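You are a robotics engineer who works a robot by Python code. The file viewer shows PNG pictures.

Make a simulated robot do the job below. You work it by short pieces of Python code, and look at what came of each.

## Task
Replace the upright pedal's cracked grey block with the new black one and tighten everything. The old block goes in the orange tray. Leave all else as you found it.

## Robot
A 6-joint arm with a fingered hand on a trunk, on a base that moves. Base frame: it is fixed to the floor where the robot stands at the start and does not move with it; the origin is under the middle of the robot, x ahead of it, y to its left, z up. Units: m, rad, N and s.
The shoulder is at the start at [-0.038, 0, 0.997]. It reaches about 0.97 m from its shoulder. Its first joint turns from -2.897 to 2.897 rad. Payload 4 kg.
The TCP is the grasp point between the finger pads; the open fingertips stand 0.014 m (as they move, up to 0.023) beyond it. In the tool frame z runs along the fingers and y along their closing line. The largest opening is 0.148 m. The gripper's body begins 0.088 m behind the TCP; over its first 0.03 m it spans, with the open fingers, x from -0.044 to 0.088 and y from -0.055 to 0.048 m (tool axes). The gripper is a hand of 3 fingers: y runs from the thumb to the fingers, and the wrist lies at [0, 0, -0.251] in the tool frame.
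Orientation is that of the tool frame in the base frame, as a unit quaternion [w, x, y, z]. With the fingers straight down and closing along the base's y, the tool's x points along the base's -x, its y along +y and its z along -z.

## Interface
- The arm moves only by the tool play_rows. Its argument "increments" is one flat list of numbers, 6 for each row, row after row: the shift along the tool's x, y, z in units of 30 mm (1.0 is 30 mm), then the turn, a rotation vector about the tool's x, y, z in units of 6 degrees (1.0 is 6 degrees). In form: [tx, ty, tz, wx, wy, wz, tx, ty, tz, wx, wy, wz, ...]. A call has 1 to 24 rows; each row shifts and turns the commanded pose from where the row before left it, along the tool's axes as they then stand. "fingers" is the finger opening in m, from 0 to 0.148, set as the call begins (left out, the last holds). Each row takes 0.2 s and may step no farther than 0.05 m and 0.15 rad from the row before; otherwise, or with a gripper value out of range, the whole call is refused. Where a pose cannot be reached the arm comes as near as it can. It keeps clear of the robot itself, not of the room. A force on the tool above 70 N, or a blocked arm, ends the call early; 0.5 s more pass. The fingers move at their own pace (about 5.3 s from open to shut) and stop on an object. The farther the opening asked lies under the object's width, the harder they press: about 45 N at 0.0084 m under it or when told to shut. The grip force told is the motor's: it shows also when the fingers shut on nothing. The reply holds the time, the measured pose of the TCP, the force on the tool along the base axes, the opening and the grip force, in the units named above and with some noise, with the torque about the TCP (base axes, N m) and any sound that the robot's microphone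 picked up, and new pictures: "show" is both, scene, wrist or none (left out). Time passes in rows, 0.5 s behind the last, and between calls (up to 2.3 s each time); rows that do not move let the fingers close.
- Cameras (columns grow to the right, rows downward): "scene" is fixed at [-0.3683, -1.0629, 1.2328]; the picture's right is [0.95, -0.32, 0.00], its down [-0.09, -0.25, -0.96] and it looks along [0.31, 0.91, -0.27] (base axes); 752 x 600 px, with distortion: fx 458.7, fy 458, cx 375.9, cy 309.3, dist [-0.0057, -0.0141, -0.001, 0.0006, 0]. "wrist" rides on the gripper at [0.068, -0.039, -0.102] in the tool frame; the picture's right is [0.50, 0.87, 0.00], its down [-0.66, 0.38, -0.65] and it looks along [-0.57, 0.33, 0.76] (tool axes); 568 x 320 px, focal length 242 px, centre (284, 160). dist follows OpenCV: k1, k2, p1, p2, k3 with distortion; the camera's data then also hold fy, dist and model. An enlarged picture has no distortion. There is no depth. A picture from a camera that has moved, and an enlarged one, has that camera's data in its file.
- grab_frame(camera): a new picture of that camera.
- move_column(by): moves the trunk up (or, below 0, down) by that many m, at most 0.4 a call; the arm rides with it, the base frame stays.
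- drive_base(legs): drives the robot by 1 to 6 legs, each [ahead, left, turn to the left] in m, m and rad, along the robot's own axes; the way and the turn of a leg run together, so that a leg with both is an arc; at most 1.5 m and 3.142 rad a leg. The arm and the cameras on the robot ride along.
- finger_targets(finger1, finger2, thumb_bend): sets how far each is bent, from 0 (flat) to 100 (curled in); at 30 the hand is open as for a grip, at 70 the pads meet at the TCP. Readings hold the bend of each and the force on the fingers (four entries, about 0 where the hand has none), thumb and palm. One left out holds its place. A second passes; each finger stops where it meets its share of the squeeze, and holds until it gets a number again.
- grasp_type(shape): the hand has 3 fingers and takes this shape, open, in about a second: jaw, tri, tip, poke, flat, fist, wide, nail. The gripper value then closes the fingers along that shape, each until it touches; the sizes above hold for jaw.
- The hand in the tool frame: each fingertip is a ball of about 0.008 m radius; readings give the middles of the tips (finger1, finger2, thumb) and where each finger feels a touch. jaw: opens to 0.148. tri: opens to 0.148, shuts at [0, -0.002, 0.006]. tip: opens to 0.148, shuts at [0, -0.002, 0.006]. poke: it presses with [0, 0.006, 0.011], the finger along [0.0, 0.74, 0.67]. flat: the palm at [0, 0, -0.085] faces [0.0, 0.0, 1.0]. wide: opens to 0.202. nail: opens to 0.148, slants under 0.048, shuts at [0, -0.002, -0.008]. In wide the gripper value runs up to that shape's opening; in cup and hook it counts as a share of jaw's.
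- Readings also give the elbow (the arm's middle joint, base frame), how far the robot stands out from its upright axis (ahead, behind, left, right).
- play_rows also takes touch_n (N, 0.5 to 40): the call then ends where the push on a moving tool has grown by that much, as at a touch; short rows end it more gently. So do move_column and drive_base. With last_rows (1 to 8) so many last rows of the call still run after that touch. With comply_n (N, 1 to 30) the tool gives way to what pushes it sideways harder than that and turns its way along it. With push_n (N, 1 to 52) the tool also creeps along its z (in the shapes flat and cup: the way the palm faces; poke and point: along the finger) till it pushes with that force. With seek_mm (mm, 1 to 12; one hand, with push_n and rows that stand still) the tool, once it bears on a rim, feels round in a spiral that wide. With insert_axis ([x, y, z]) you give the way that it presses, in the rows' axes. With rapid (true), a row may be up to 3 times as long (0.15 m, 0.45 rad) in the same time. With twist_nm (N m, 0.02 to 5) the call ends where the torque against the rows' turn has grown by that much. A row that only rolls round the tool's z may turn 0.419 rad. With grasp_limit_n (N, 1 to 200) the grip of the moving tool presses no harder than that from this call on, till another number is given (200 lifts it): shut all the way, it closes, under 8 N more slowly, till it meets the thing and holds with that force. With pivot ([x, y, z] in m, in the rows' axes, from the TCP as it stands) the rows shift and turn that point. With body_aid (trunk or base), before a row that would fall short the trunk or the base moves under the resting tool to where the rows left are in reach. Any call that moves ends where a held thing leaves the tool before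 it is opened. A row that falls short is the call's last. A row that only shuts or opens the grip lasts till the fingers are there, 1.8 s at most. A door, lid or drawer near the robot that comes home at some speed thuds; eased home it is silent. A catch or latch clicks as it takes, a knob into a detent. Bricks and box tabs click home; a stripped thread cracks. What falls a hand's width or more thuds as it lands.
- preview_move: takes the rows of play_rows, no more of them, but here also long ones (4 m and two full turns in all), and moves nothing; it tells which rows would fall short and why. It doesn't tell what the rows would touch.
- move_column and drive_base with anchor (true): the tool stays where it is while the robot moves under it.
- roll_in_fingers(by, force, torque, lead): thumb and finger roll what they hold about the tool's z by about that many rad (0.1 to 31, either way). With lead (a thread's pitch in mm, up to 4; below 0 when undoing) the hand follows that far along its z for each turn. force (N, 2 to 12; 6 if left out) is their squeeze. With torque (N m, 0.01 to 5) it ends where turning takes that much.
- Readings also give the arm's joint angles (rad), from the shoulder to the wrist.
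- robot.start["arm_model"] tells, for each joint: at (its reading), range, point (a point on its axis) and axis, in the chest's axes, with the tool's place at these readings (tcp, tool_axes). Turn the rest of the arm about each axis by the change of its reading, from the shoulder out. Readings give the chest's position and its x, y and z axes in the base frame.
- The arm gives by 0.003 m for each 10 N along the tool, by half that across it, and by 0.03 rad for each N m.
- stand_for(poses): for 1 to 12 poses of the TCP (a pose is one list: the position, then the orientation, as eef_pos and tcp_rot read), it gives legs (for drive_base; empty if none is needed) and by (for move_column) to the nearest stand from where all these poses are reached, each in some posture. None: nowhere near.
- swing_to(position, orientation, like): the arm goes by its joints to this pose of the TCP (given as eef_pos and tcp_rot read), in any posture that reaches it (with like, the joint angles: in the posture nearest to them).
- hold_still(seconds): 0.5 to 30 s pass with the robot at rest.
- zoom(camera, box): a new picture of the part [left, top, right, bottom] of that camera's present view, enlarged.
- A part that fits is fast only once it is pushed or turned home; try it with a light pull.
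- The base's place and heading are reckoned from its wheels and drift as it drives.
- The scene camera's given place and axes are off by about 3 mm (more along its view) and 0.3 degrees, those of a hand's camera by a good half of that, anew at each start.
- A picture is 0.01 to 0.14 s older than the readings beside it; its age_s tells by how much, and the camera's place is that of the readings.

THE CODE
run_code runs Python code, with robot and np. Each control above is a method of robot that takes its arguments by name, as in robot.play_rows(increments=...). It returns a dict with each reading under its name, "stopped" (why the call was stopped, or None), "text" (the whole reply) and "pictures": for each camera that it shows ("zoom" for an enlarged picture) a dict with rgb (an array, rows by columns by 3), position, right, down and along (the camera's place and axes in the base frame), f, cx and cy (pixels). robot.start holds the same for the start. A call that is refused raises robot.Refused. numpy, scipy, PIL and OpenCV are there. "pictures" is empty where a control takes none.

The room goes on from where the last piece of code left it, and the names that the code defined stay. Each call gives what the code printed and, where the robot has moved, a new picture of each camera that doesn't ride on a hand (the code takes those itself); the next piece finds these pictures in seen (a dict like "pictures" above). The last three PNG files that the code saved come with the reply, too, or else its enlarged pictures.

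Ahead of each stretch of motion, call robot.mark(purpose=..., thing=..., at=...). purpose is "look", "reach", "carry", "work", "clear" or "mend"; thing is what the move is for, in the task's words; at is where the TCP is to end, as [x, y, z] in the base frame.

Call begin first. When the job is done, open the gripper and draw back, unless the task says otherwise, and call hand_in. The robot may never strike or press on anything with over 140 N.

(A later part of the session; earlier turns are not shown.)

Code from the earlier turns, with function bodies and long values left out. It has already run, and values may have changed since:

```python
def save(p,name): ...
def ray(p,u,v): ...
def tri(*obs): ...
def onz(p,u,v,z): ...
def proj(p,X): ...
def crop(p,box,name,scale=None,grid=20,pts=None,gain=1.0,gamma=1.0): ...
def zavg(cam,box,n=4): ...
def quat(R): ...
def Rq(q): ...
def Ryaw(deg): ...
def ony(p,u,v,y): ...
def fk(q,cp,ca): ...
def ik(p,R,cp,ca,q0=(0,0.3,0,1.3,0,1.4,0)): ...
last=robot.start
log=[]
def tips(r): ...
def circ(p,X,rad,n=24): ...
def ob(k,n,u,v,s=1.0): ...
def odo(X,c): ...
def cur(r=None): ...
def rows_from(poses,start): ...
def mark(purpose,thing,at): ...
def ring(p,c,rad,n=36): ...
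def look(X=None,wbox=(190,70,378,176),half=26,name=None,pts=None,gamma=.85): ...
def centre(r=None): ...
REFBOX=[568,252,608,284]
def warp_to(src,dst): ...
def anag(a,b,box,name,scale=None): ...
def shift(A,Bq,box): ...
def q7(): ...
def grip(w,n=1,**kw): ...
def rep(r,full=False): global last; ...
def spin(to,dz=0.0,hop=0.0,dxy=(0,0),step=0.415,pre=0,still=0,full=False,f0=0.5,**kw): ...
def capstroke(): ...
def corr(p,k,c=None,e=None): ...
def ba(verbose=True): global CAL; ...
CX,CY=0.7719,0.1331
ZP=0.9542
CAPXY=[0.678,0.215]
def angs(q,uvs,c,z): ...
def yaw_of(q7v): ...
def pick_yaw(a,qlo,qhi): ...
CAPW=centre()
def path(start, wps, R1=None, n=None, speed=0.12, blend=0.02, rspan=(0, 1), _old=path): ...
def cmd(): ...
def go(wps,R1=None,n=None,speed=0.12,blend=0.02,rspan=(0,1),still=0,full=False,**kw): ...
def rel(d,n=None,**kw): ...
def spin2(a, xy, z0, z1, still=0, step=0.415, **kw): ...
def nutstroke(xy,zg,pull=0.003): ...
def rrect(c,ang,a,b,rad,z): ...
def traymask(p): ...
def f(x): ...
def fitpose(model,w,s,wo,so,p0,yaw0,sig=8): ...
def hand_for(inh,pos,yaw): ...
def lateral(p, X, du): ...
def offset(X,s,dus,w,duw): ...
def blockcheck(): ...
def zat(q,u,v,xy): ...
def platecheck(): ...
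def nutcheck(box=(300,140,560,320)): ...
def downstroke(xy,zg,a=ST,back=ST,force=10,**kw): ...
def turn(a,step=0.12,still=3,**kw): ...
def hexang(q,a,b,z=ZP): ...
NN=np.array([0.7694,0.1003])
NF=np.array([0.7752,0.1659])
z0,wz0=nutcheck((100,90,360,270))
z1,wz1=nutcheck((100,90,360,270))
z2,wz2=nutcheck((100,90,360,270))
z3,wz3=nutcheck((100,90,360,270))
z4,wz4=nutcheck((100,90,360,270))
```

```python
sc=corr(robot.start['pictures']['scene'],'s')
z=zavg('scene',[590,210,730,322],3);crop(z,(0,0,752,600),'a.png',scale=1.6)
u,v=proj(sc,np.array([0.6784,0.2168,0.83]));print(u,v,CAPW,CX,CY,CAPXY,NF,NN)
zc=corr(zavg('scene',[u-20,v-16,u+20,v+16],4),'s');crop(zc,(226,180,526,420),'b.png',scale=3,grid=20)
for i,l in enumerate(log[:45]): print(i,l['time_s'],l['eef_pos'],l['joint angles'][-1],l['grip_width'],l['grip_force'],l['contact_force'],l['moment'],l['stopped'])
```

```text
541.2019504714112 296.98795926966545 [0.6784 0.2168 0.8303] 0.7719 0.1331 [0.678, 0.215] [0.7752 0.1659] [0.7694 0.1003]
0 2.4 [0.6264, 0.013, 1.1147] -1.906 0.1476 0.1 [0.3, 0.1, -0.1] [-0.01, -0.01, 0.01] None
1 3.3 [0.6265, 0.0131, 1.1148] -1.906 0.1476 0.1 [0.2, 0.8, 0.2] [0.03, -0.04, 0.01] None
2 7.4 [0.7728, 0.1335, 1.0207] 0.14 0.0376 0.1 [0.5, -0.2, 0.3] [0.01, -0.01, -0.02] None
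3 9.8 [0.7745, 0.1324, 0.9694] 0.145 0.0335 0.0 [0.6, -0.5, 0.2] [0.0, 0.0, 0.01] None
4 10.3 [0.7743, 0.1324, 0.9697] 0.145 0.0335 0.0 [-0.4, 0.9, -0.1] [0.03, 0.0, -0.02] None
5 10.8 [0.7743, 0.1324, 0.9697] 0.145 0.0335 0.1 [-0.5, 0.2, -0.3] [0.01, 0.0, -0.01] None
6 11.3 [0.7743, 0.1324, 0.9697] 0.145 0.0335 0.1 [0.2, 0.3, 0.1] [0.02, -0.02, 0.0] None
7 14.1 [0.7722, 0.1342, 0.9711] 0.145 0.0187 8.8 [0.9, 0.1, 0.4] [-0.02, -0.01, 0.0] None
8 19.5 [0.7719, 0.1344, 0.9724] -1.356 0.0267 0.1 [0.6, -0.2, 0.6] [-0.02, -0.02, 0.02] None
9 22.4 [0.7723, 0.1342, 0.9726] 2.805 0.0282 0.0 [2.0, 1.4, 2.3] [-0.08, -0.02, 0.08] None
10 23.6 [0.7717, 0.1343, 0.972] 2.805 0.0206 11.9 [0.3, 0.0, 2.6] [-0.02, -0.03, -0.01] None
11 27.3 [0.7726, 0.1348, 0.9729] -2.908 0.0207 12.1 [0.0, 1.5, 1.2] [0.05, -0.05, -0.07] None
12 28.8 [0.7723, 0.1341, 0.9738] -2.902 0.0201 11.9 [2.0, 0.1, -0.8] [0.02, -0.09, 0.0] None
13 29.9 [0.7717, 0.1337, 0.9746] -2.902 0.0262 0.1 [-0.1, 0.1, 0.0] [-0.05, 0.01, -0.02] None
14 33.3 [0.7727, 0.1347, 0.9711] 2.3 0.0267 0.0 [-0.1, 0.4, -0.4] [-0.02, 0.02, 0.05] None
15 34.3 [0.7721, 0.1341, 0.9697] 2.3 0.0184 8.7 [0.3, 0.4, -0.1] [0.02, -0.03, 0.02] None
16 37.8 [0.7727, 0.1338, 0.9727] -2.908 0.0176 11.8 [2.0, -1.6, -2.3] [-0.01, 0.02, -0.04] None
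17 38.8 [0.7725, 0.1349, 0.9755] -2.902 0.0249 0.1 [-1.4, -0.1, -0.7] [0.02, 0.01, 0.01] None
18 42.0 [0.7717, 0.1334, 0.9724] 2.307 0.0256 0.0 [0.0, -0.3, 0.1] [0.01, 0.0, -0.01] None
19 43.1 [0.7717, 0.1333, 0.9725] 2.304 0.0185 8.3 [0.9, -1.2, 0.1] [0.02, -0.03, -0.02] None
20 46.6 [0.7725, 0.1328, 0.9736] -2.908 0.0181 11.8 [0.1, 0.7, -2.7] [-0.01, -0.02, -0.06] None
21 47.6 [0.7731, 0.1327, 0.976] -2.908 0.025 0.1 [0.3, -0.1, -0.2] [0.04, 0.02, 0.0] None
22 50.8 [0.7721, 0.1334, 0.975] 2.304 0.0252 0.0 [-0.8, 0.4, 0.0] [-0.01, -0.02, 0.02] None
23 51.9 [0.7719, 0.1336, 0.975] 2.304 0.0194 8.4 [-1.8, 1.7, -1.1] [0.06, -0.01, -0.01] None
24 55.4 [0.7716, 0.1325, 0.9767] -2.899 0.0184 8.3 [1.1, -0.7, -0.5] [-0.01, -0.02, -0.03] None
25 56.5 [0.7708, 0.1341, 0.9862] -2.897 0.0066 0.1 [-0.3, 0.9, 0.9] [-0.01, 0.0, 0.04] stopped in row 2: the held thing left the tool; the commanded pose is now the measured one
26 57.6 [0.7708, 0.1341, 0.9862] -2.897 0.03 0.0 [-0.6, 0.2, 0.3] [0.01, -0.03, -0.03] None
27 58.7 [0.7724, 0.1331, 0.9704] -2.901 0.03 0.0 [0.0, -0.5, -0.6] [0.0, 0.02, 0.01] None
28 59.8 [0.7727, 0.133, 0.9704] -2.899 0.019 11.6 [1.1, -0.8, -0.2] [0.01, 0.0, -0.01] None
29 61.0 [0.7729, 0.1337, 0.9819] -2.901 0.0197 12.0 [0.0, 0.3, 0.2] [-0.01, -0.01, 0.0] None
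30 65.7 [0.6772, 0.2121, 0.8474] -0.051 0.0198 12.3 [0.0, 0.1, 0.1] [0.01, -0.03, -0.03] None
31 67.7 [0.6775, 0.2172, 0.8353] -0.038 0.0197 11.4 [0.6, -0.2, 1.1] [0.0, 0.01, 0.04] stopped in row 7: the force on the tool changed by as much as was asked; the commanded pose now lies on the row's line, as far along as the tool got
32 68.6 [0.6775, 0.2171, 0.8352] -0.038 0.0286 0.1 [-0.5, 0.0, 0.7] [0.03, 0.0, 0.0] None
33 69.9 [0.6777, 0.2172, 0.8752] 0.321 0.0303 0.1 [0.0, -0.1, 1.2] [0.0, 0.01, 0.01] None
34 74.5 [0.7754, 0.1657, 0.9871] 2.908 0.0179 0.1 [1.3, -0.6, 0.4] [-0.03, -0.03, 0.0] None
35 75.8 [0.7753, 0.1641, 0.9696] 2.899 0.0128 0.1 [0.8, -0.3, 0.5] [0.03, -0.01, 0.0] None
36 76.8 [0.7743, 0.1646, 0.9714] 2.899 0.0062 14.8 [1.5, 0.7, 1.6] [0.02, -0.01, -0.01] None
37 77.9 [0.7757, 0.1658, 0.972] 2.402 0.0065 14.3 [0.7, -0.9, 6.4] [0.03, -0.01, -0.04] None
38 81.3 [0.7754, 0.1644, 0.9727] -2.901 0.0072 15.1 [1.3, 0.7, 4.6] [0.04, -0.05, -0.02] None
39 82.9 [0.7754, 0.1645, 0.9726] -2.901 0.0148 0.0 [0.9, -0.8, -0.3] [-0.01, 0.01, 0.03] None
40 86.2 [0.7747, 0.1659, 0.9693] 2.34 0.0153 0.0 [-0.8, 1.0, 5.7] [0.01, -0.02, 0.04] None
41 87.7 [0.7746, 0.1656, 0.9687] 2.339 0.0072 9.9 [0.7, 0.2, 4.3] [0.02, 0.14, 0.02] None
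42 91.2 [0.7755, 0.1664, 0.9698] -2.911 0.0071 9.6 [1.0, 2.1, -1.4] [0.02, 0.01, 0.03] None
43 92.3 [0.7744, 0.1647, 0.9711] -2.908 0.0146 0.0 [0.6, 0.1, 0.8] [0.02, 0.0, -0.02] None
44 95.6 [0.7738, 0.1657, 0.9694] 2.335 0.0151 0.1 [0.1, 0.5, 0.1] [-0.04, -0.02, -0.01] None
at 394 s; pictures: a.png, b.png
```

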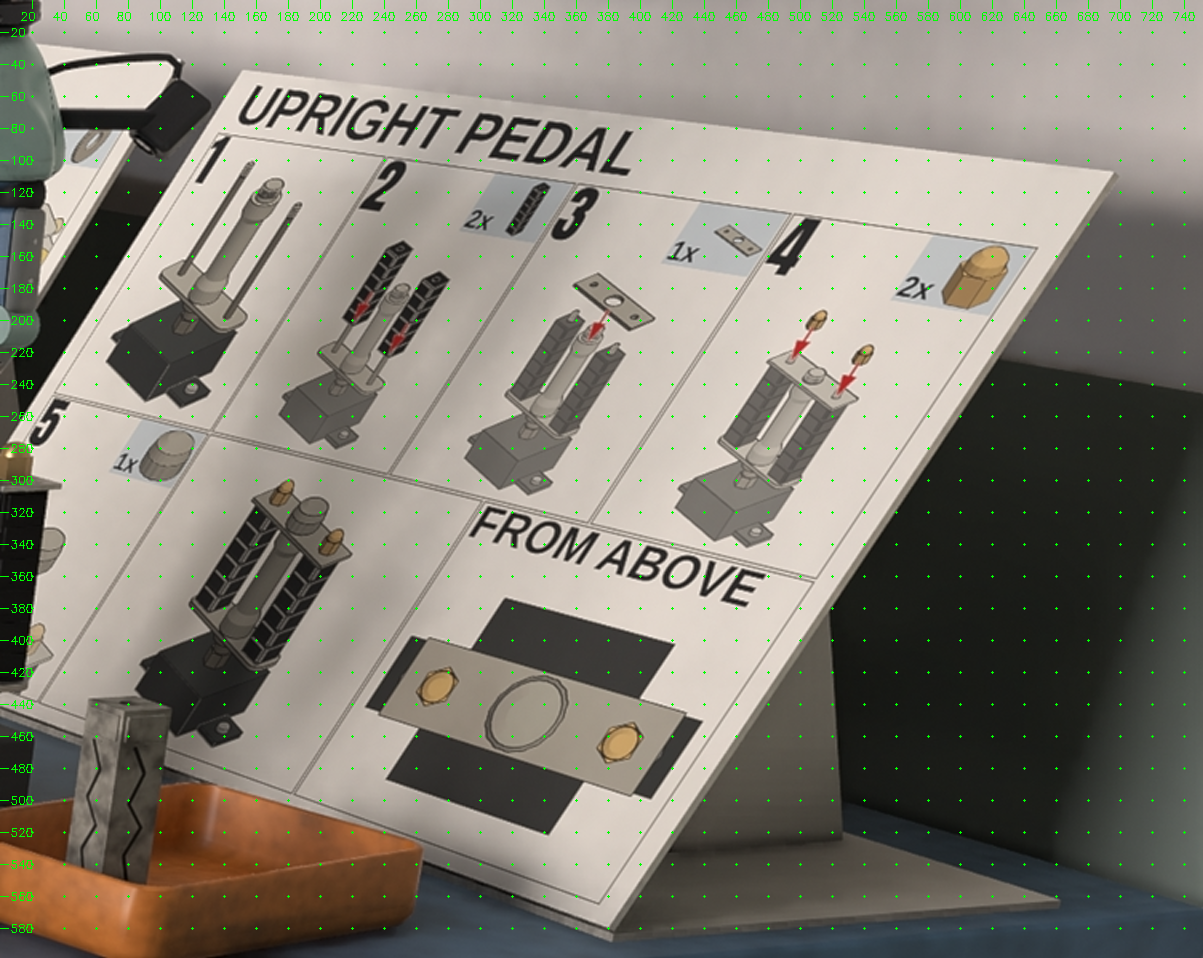

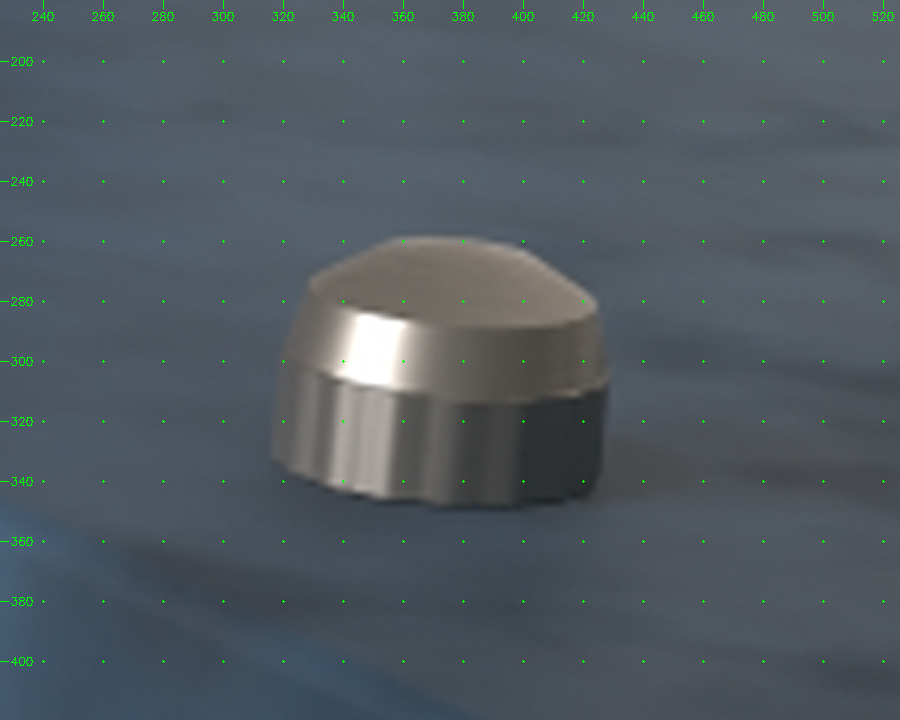

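```python
mark('clear','far brass nut',[0.775,0.166,0.975])
grip(0.016)
mark('reach','cap',[0.678,0.217,0.835])
r=go([[0.775,0.166,1.0],[0.685,0.214,0.99],[0.678,0.2168,0.92],[0.678,0.2168,0.862]],-78.,n=23,blend=0.02,rspan=(0.09,0.96),fingers=0.033)
C=np.array([0.6784,0.2168,0.8215])
s,w=look(C+[0,0,0.01],wbox=(170,30,398,158),pts=lambda p: ring(p,C,0.012)+ring(p,C+[0,0,0.009],0.012))
```

```text
t 396.1 pos [0.7743, 0.1658, 0.9716] yaw 129.9 z [-0.002  0.001] F [0.1, 0.6, 0.6] M [0.0, 0.01, -0.03] w 0.0168 gf 6.5 ff [0.2, 0.2, 0.1] stop None {'mean force': [-1.68, 0.79, 2.7]}
t 401.2 pos [0.6784, 0.2166, 0.8622] yaw -78.1 z [-0.004 -0.002] F [0.5, 0.1, -0.4] M [-0.01, -0.02, -0.01] w 0.0328 gf 0.1 ff [0.0, 0.1, 0.1] stop None {}
at 401 s; pictures: scene, a.png, b.png
```

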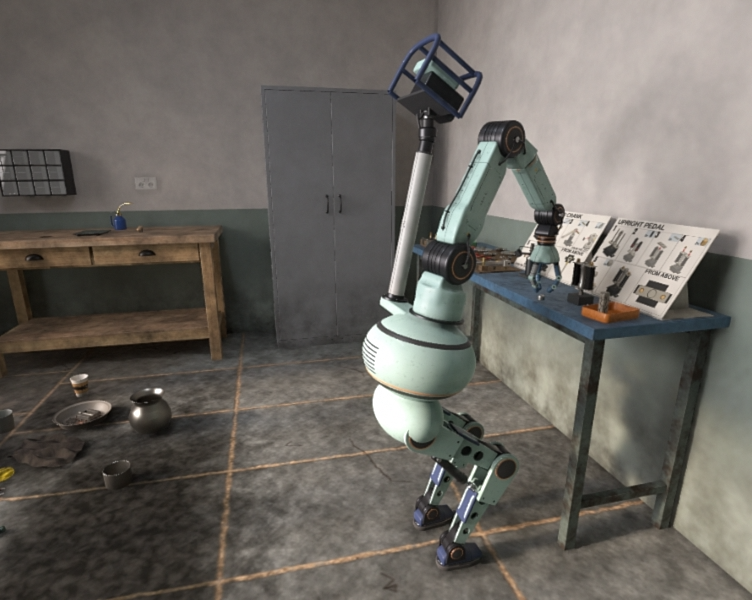

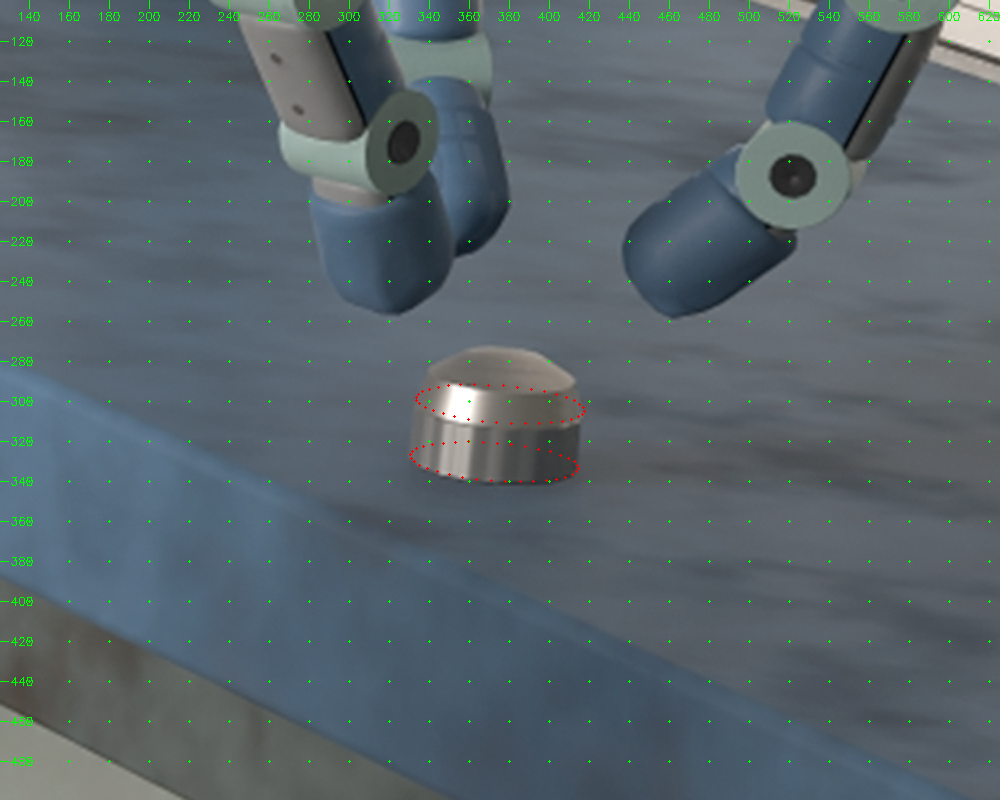

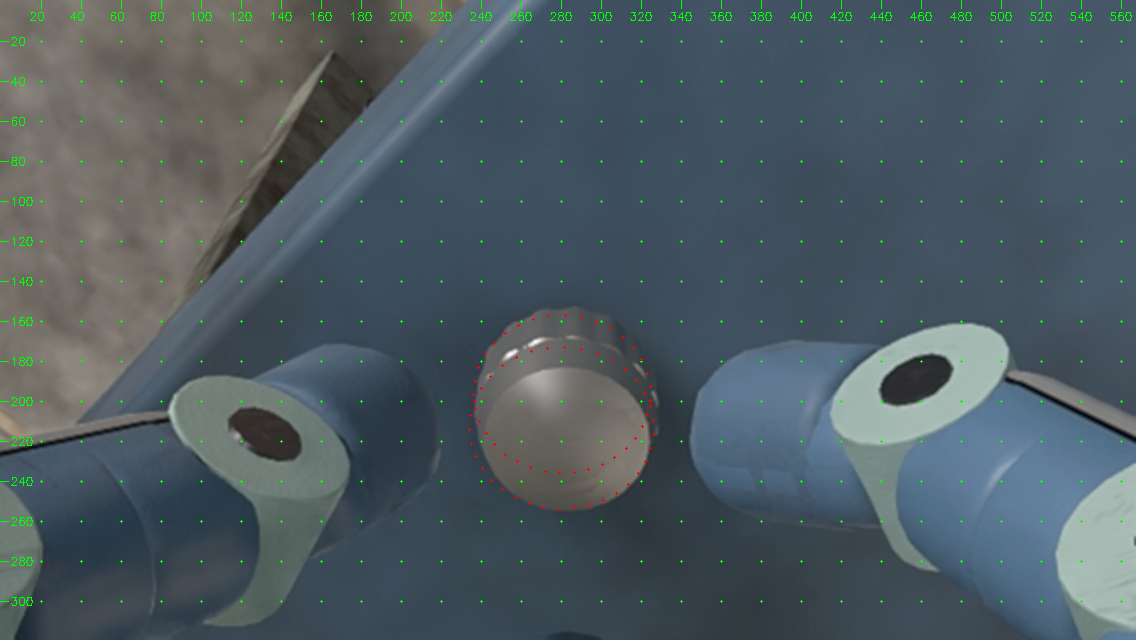

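```python
r=go([0.6776,0.2170,0.8348],None,n=6,touch_n=4)
if cur()[0][2]<0.8375:
    grip(0.0,grasp_limit_n=11);centre()
s,w=look(C+[0,0,0.01],name='capg')
```

```text
t 402.8 pos [0.6792, 0.218, 0.8357] yaw -78.1 z [-0.004 -0.002] F [0.1, 0.6, 2.7] M [0.04, -0.05, 0.01] w 0.0333 gf 0.0 ff [1.9, 0.4, 0.0] stop None {'touch': [[0.0196, 0.0135, 0.0154], [-0.0186, 0.0134, 0.0154], None]}
t 404.1 pos [0.6788, 0.2172, 0.8339] yaw -78.1 z [-0.004 -0.002] F [-0.7, 1.1, 0.9] M [-0.01, -0.01, 0.0] w 0.0206 gf 11.3 ff [10.3, 11.1, 9.9] stop None {'mean force': [0.34, 0.13, 2.54], 'touch': [[0.0095, 0.0053, 0.0063], [-0.0114, 0.0058, 0.0062], [0.0003, -0.0119, 0.0057]]}
tips [[0.0148, 0.009, 0.0048], [-0.0147, 0.0087, 0.0049], [0.0002, -0.017, 0.0054]] centre(tool) [0.0001 0.0001] rad 0.0171 world [0.6789 0.2174 0.8289]
at 404 s; pictures: scene, a.png, b.png
```

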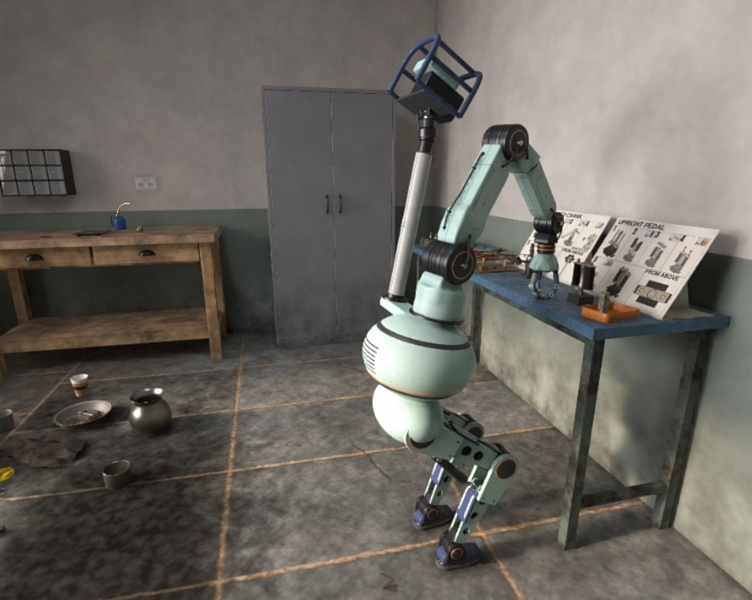

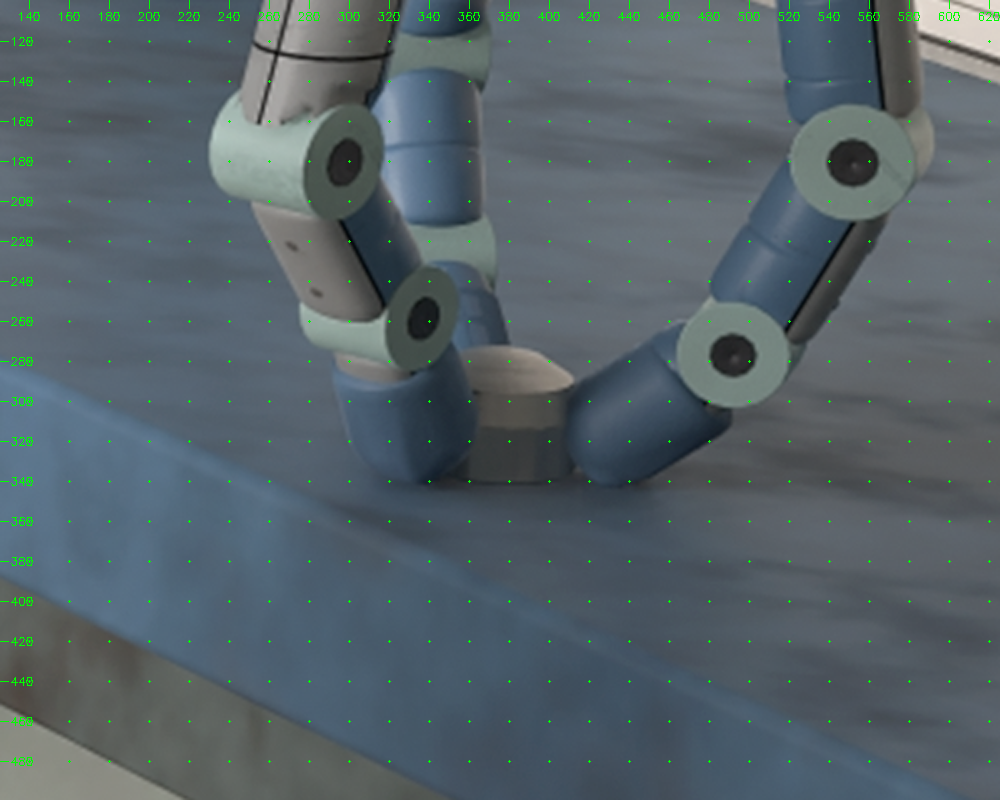

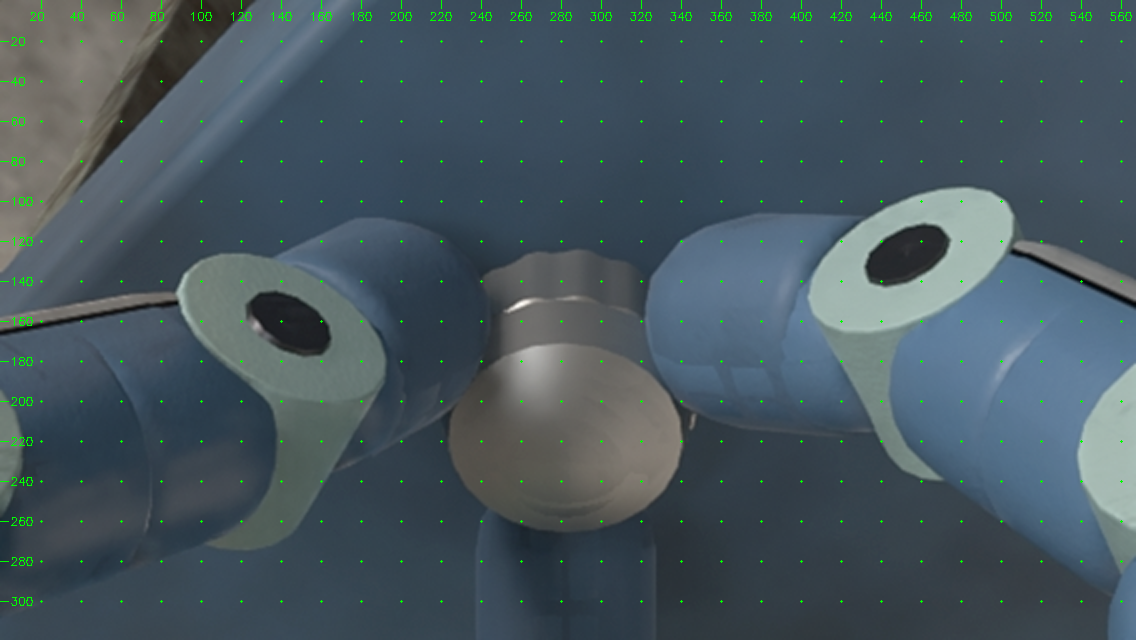

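```python
mark('carry','cap',[CX,CY,0.971])
r=go([[0.678,0.217,0.90],[0.690,0.208,1.003],[CX,CY,1.005],[CX,CY,0.981]],79.,n=24,blend=0.02,rspan=(0.04,0.96))
centre();print(q7(),cmd()[0])
S=np.array([CX,CY,0.961])
s,w=look(S,name='caph',pts=lambda p: ring(p,S,0.008)+ring(p,[CX,CY,ZP],0.008)+ring(p,cur()[0]-[0,0,0.013],0.012))
```

```text
t 409.2 pos [0.7736, 0.134, 0.9808] yaw 79.3 z [ 0.001 -0.002] F [0.1, 0.2, -0.4] M [-0.01, 0.0, -0.02] w 0.0201 gf 10.9 ff [9.5, 10.2, 9.8] stop None {'touch': [[0.0098, 0.0062, 0.0051], [-0.0104, 0.0051, 0.005], [0.0007, -0.0117, 0.0062]]}
tips [[0.0148, 0.009, 0.0048], [-0.0147, 0.0087, 0.0049], [0.0002, -0.017, 0.0054]] centre(tool) [0.0001 0.0001] rad 0.0171 world [0.7734 0.1339 0.9758]
-2.902 [0.7722 0.1335 0.9809]
at 409 s; pictures: scene, a.png, b.png
```

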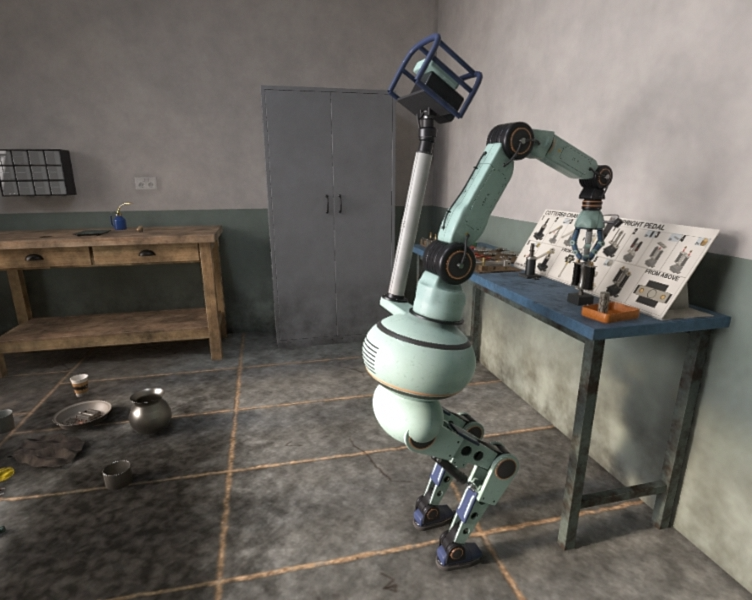

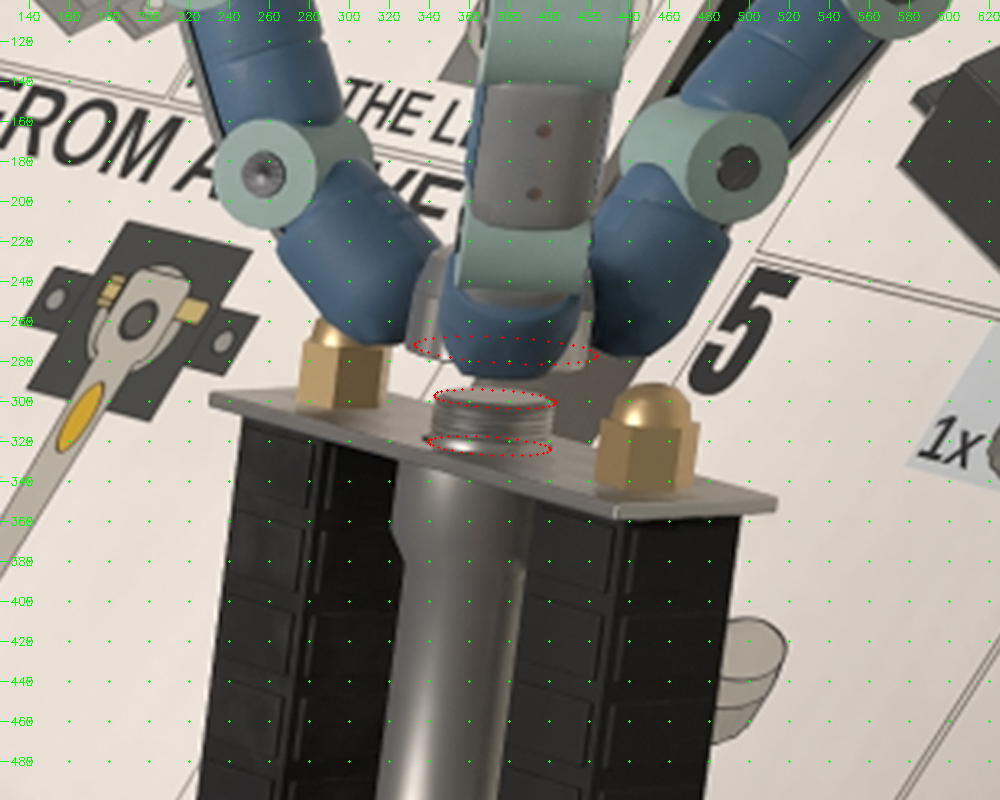

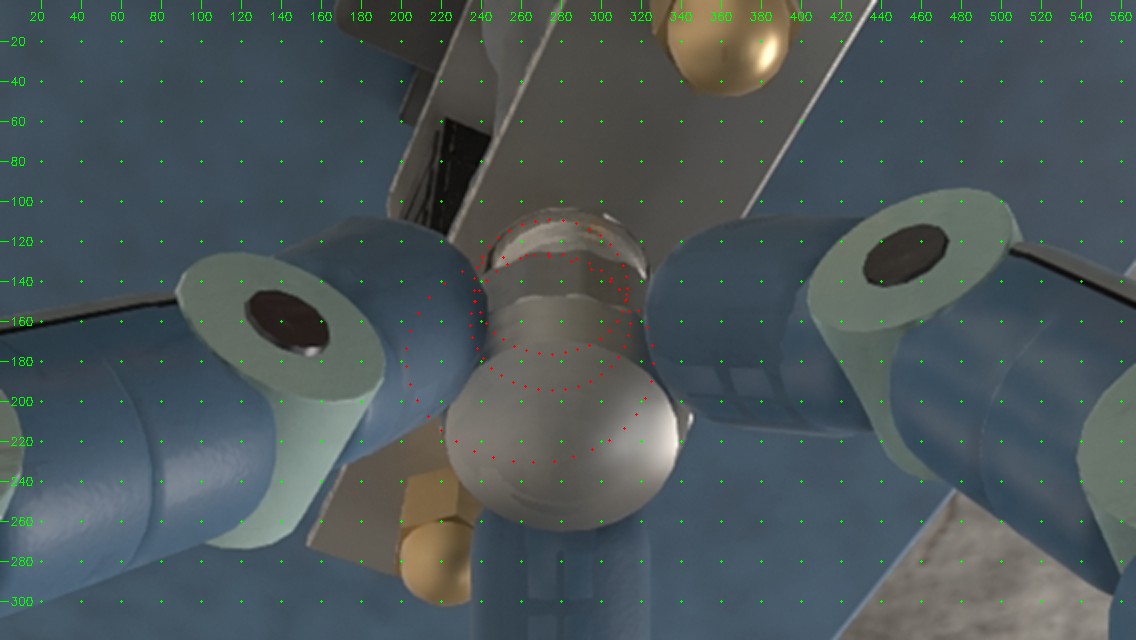

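```python
p=cmd()[0]
r=go([p[0],p[1],0.9690],None,n=6,touch_n=3)
centre();print(cmd()[0])
def capcheck():
    z=zavg('scene',REFBOX);crop(z,(180,90,520,310),'a.png',scale=3,grid=10,gamma=.75)
    wz=corr(zavg('wrist',(190,70,378,176)),'w');crop(wz,(100,0,468,320),'b.png',scale=2.5,grid=20,gamma=.75);return z,wz
c0,wc0=capcheck()
```

```text
t 411.0 pos [0.7724, 0.1327, 0.9702] yaw 79.1 z [ 0.001 -0.002] F [0.2, -0.5, 0.4] M [-0.02, -0.04, 0.01] w 0.0207 gf 11.1 ff [10.3, 10.9, 11.2] stop stopped in row 6: the force on the tool changed by as much as was asked; the commanded pose now lies on the row's line, as far along as the tool got {'touch': [[0.01, 0.0058, 0.0048], [-0.0106, 0.0042, 0.0048], [0.0004, -0.0119, 0.0047]], 'stopped in row 6': "the force on the tool changed by as much as was asked; the commanded pose now lies on the row's line, as far along as the tool got"}
tips [[0.0144, 0.008, 0.0043], [-0.0147, 0.0087, 0.0049], [0.0002, -0.017, 0.0054]] centre(tool) [-0.0004 -0.0002] rad 0.0169 world [0.7726 0.133  0.9653]
[0.7722 0.1334 0.9717]
at 411 s; pictures: scene, a.png, b.png
```

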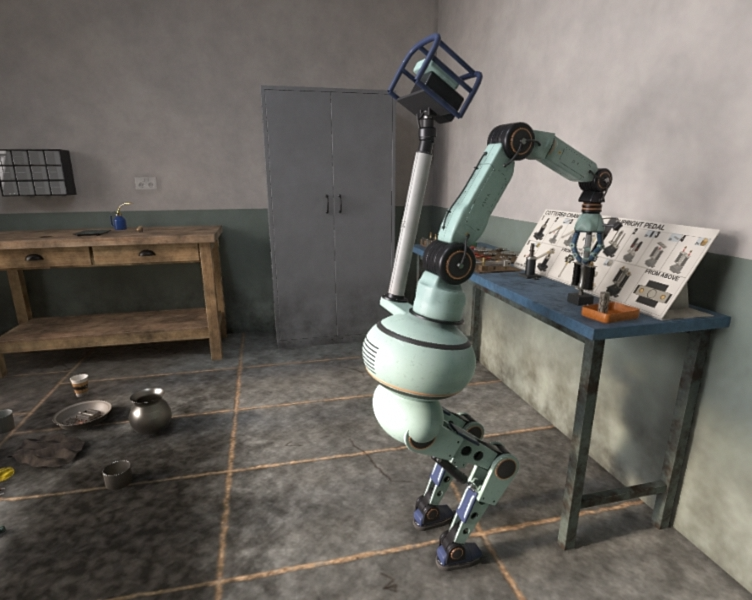

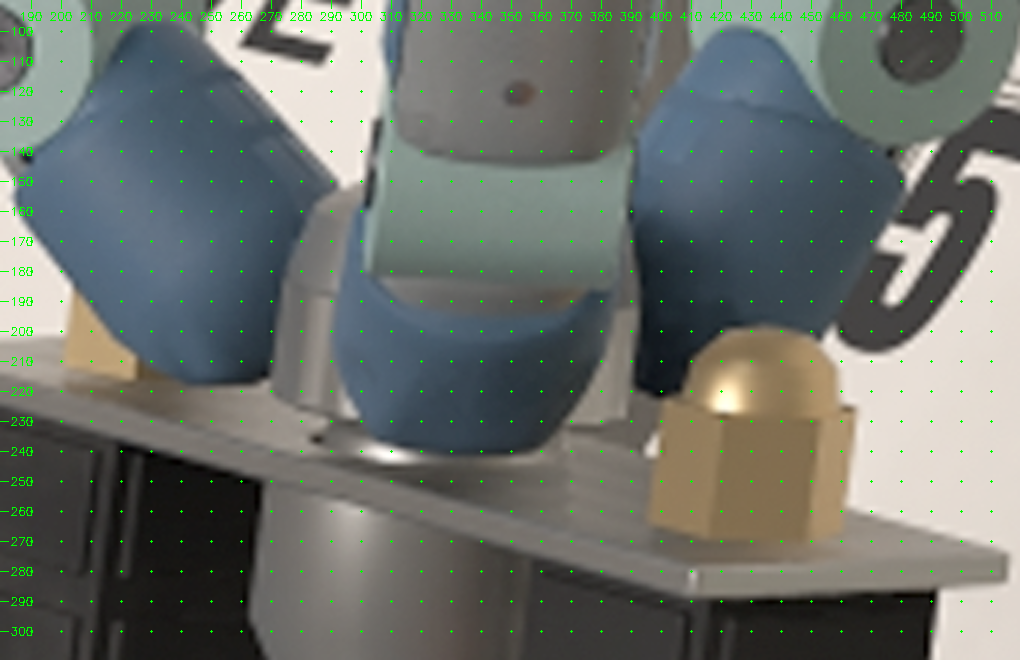

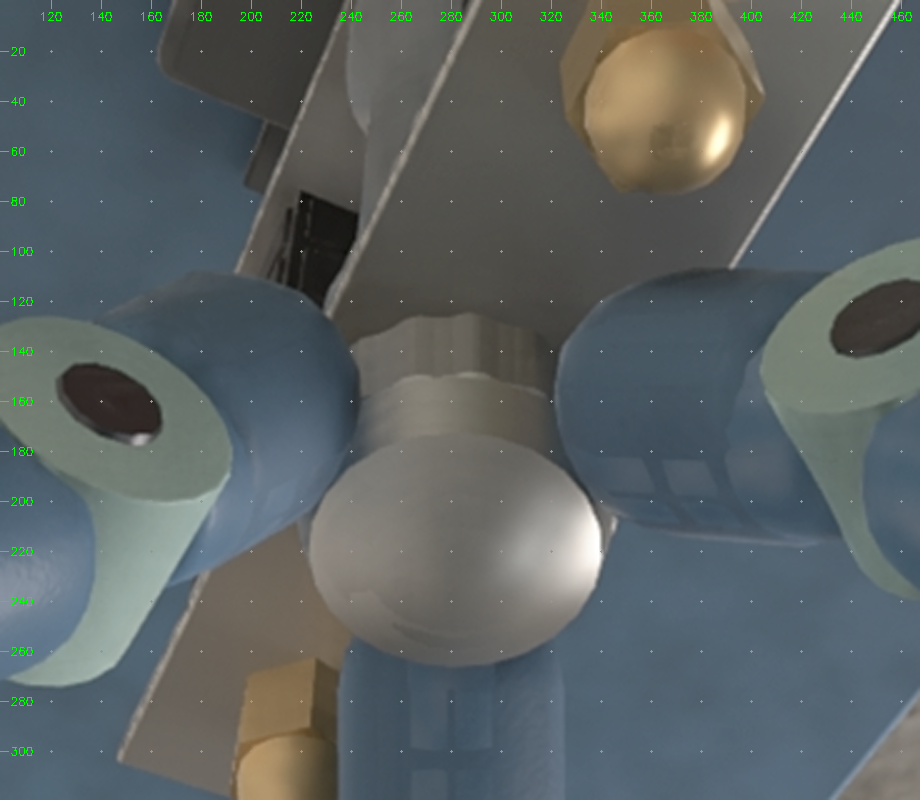

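```python
CC=(0.7721,0.1334)
mark('work','cap',[CC[0],CC[1],0.9695])
r=spin2(5.22,CC,0.9698,0.9696,twist_nm=0.3);centre()
c1,wc1=capcheck()
```

```text
t 414.2 pos [0.775, 0.1331, 0.97] yaw 139.7 z [ 0. -0.] F [3.5, -1.9, 1.2] M [-0.03, -0.03, 0.04] w 0.0205 gf 10.9 ff [9.6, 11.0, 10.5] stop None {'touch': [[0.0088, 0.0058, 0.0048], [-0.0109, 0.0043, 0.0051], [-0.0003, -0.0114, 0.0051]]}
   q7 2.325
tips [[0.0144, 0.008, 0.0043], [-0.0163, 0.0085, 0.0065], [0.0003, -0.0162, 0.0051]] centre(tool) [-0.0011  0.0008] rad 0.0171 world [0.7737 0.1332 0.9647]
at 414 s; pictures: scene, a.png, b.png
```

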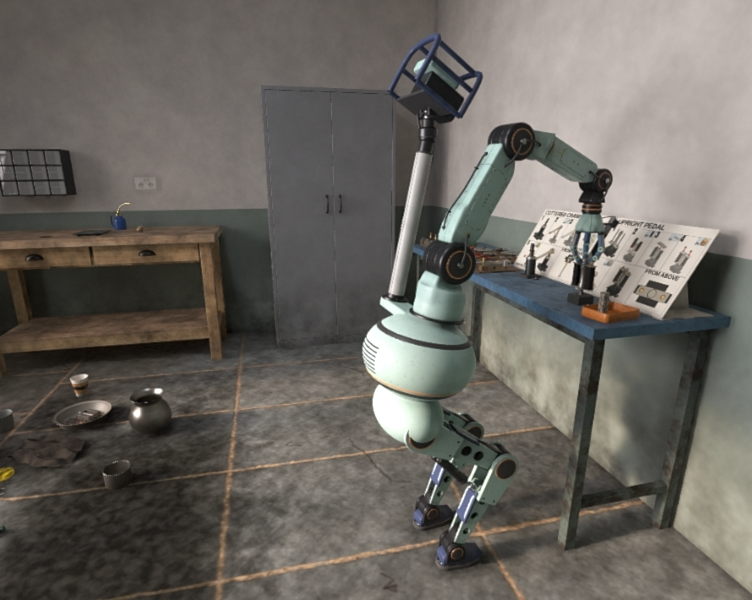

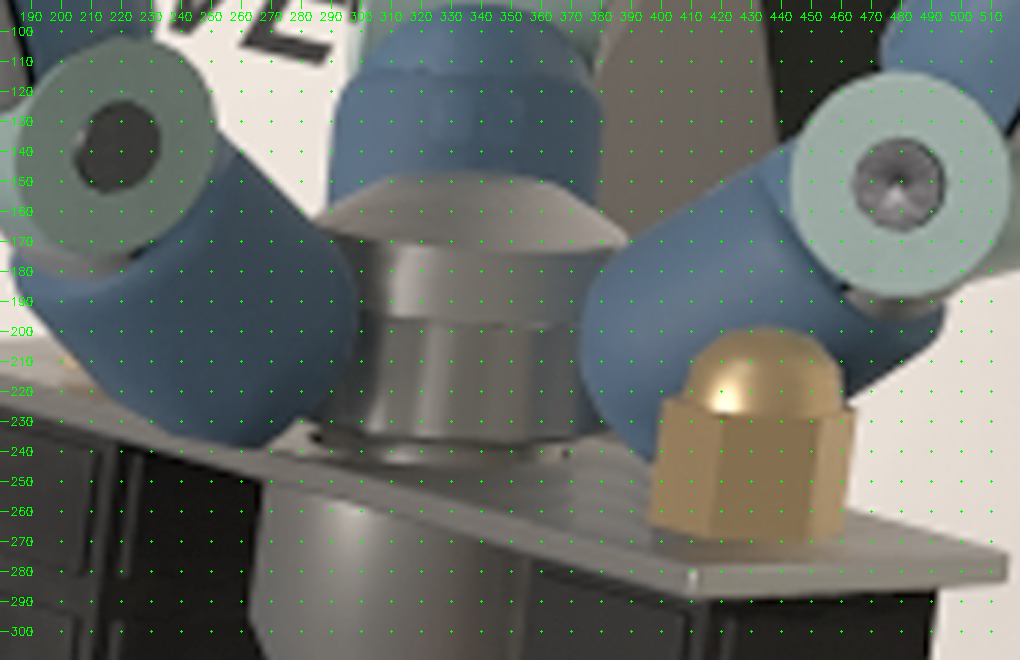

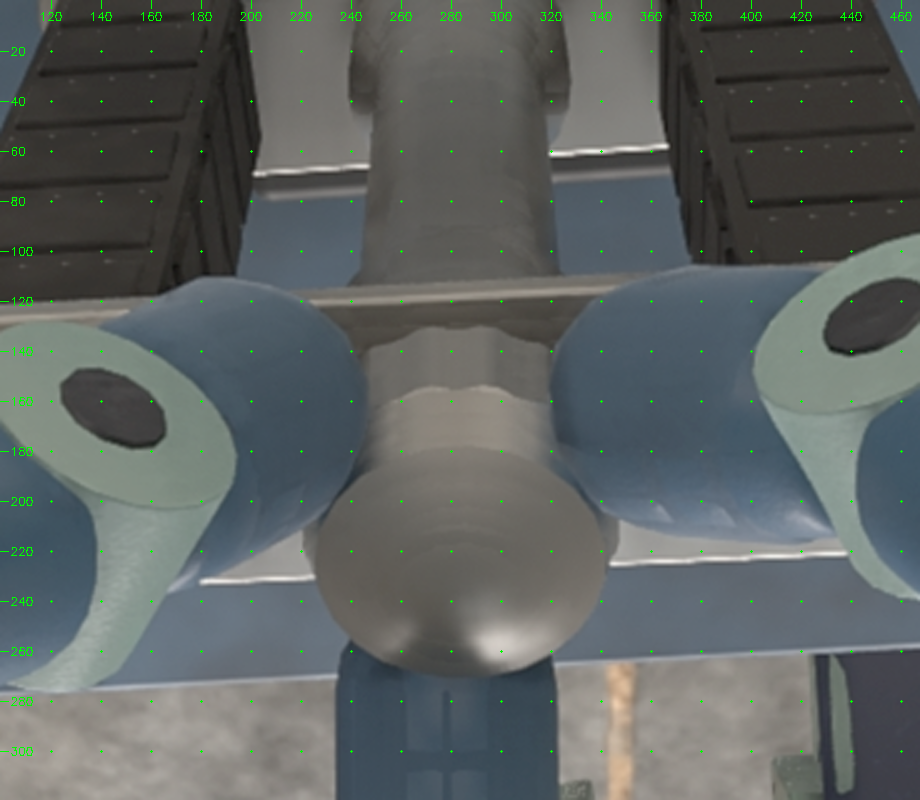

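```python
CC=(0.7716,0.1334)
def capstroke(zg,a=5.22,back=5.22,force=11,**kw):
    grip(0.026)
    spin2(-back,CC,0.976,zg)
    grip(0.0,grasp_limit_n=force);centre()
    if not 0.015<last['grip_width']<0.024: return False
    r=spin2(a,CC,zg,zg-0.0002,**kw);centre();return r['stopped'] is None
print(capstroke(0.9696,twist_nm=0.3))
c2,wc2=capcheck()
```

```text
t 414.9 pos [0.7724, 0.1339, 0.9696] yaw 139.9 z [-0.003 -0.001] F [0.8, -0.6, 0.5] M [0.0, -0.01, 0.01] w 0.0242 gf 0.2 ff [0.5, 0.1, 0.1] stop None {'mean force': [1.92, -1.29, 1.0], 'touch': [[0.0102, 0.0071, 0.0063], None, None]}
t 418.3 pos [0.7705, 0.133, 0.9693] yaw 79.3 z [ 0.001 -0.002] F [0.0, -0.4, -0.7] M [0.02, -0.01, 0.01] w 0.0255 gf 0.2 ff [0.1, 0.4, 0.1] stop None {'touch': [None, [-0.0176, 0.0093, 0.0152], None]}
   q7 -2.908
t 420.0 pos [0.772, 0.1339, 0.9682] yaw 79.3 z [ 0.001 -0.002] F [2.9, -0.6, 0.2] M [-0.03, -0.04, 0.05] w 0.02 gf 10.6 ff [8.4, 8.7, 11.8] stop None {'mean force': [1.06, -0.16, 0.15], 'touch': [[0.011, 0.0041, 0.004], [-0.0098, 0.0052, 0.0037], [-0.0001, -0.013, 0.0049]]}
tips [[0.0141, 0.0082, 0.0048], [-0.0146, 0.0084, 0.0049], [0.0001, -0.0188, 0.0061]] centre(tool) [-0.0003 -0.0015] rad 0.0174 world [0.7735 0.1339 0.9629]
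t 423.6 pos [0.7741, 0.1307, 0.9707] yaw 139.5 z [0.008 0.004] F [5.9, -4.0, 1.7] M [-0.01, -0.02, 0.05] w 0.0193 gf 10.9 ff [7.4, 12.5, 12.5] stop None {'touch': [[0.0077, 0.005, 0.0059], [-0.0124, 0.0061, 0.0067], [-0.0006, -0.0124, 0.0057]]}
   q7 2.32
tips [[0.0126, 0.0065, 0.0049], [-0.0166, 0.0076, 0.0057], [-0.0002, -0.0171, 0.0064]] centre(tool) [-0.0023 -0.0007] rad 0.0165 world [0.7729 0.1327 0.965 ]
True
at 424 s; pictures: scene, a.png, b.png
```

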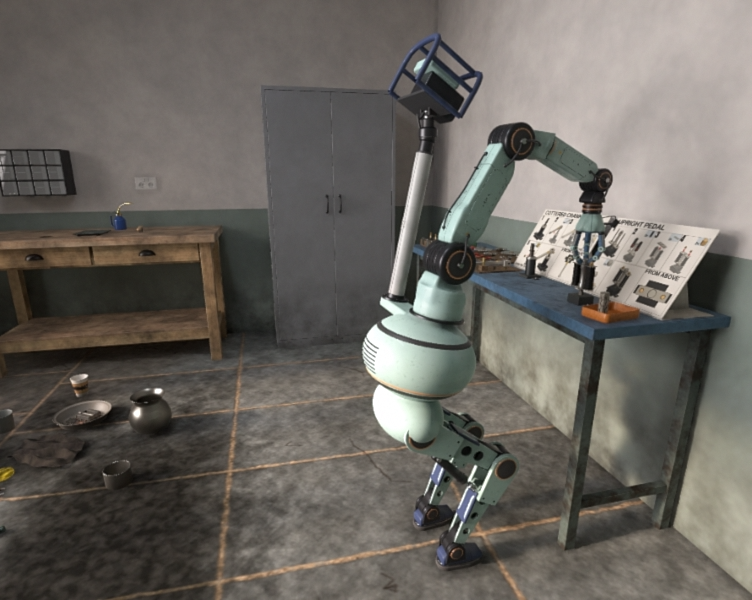

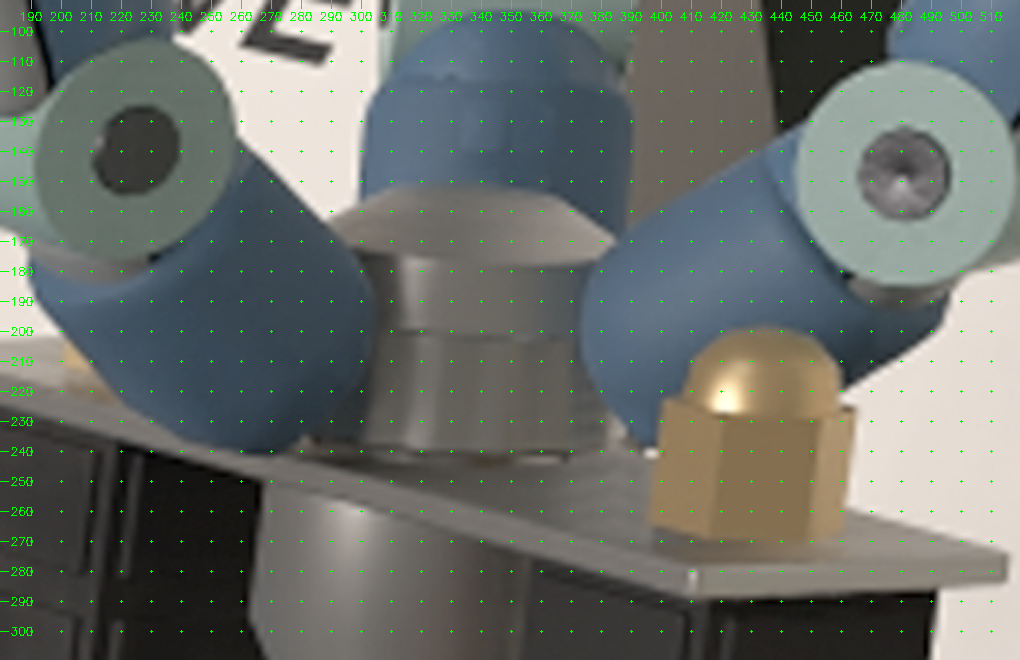

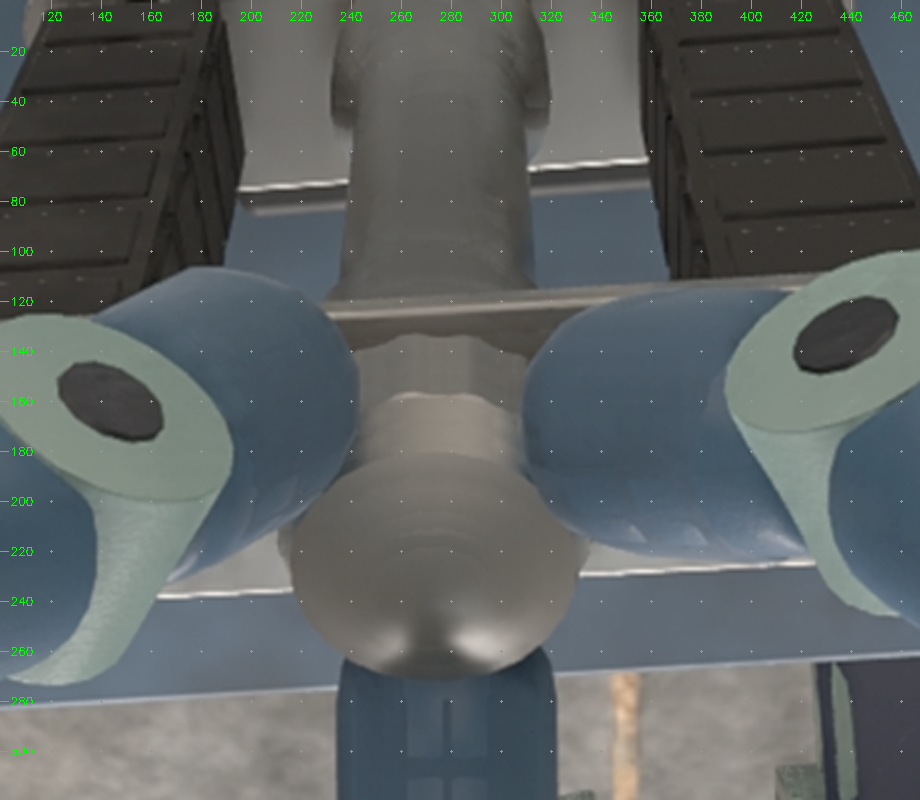

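```python
CC=(0.7727,0.1335)
print(capstroke(0.9696,twist_nm=0.3))
c3,wc3=capcheck()
```

```text
t 426.2 pos [0.7743, 0.1302, 0.9704] yaw 140.1 z [0.003 0.001] F [-0.4, 0.0, 0.0] M [0.02, -0.01, 0.03] w 0.0254 gf 0.1 ff [0.0, 0.3, 0.0] stop None {'mean force': [-0.09, 0.04, 0.12], 'touch': [None, [-0.0138, 0.0057, 0.0063], None]}
t 429.6 pos [0.7745, 0.1333, 0.9717] yaw 79.3 z [0.002 0.001] F [-0.1, 0.0, 0.2] M [0.0, -0.03, 0.0] w 0.0254 gf 0.1 ff [0.0, 0.1, 0.0] stop None {}
   q7 -2.909
t 430.6 pos [0.7737, 0.1335, 0.9689] yaw 79.1 z [-0.001  0.002] F [0.7, -0.7, -0.5] M [-0.03, 0.05, -0.01] w 0.0195 gf 10.7 ff [9.4, 9.8, 9.3] stop None {'mean force': [0.02, -0.41, 0.27], 'touch': [[0.011, 0.0069, 0.0053], [-0.0113, 0.0067, 0.005], [0.0005, -0.01, 0.0043]]}
tips [[0.0162, 0.0087, 0.0057], [-0.0139, 0.0087, 0.0062], [0.0002, -0.0163, 0.0041]] centre(tool) [0.0011 0.0007] rad 0.017 world [0.7728 0.1325 0.9636]
t 434.1 pos [0.7736, 0.1329, 0.9697] yaw 139.8 z [ 0.001 -0.003] F [2.1, -2.2, 2.0] M [-0.02, -0.04, 0.01] w 0.0191 gf 10.8 ff [8.1, 10.6, 10.5] stop None {'touch': [[0.0075, 0.007, 0.0068], [-0.0119, 0.0046, 0.0066], [-0.001, -0.0104, 0.0072]]}
   q7 2.325
tips [[0.0126, 0.0074, 0.0046], [-0.0155, 0.0078, 0.0062], [0.0001, -0.0156, 0.0059]] centre(tool) [-0.0016  0.0002] rad 0.0159 world [0.7723 0.1337 0.9641]
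True
at 434 s; pictures: scene, a.png, b.png
```

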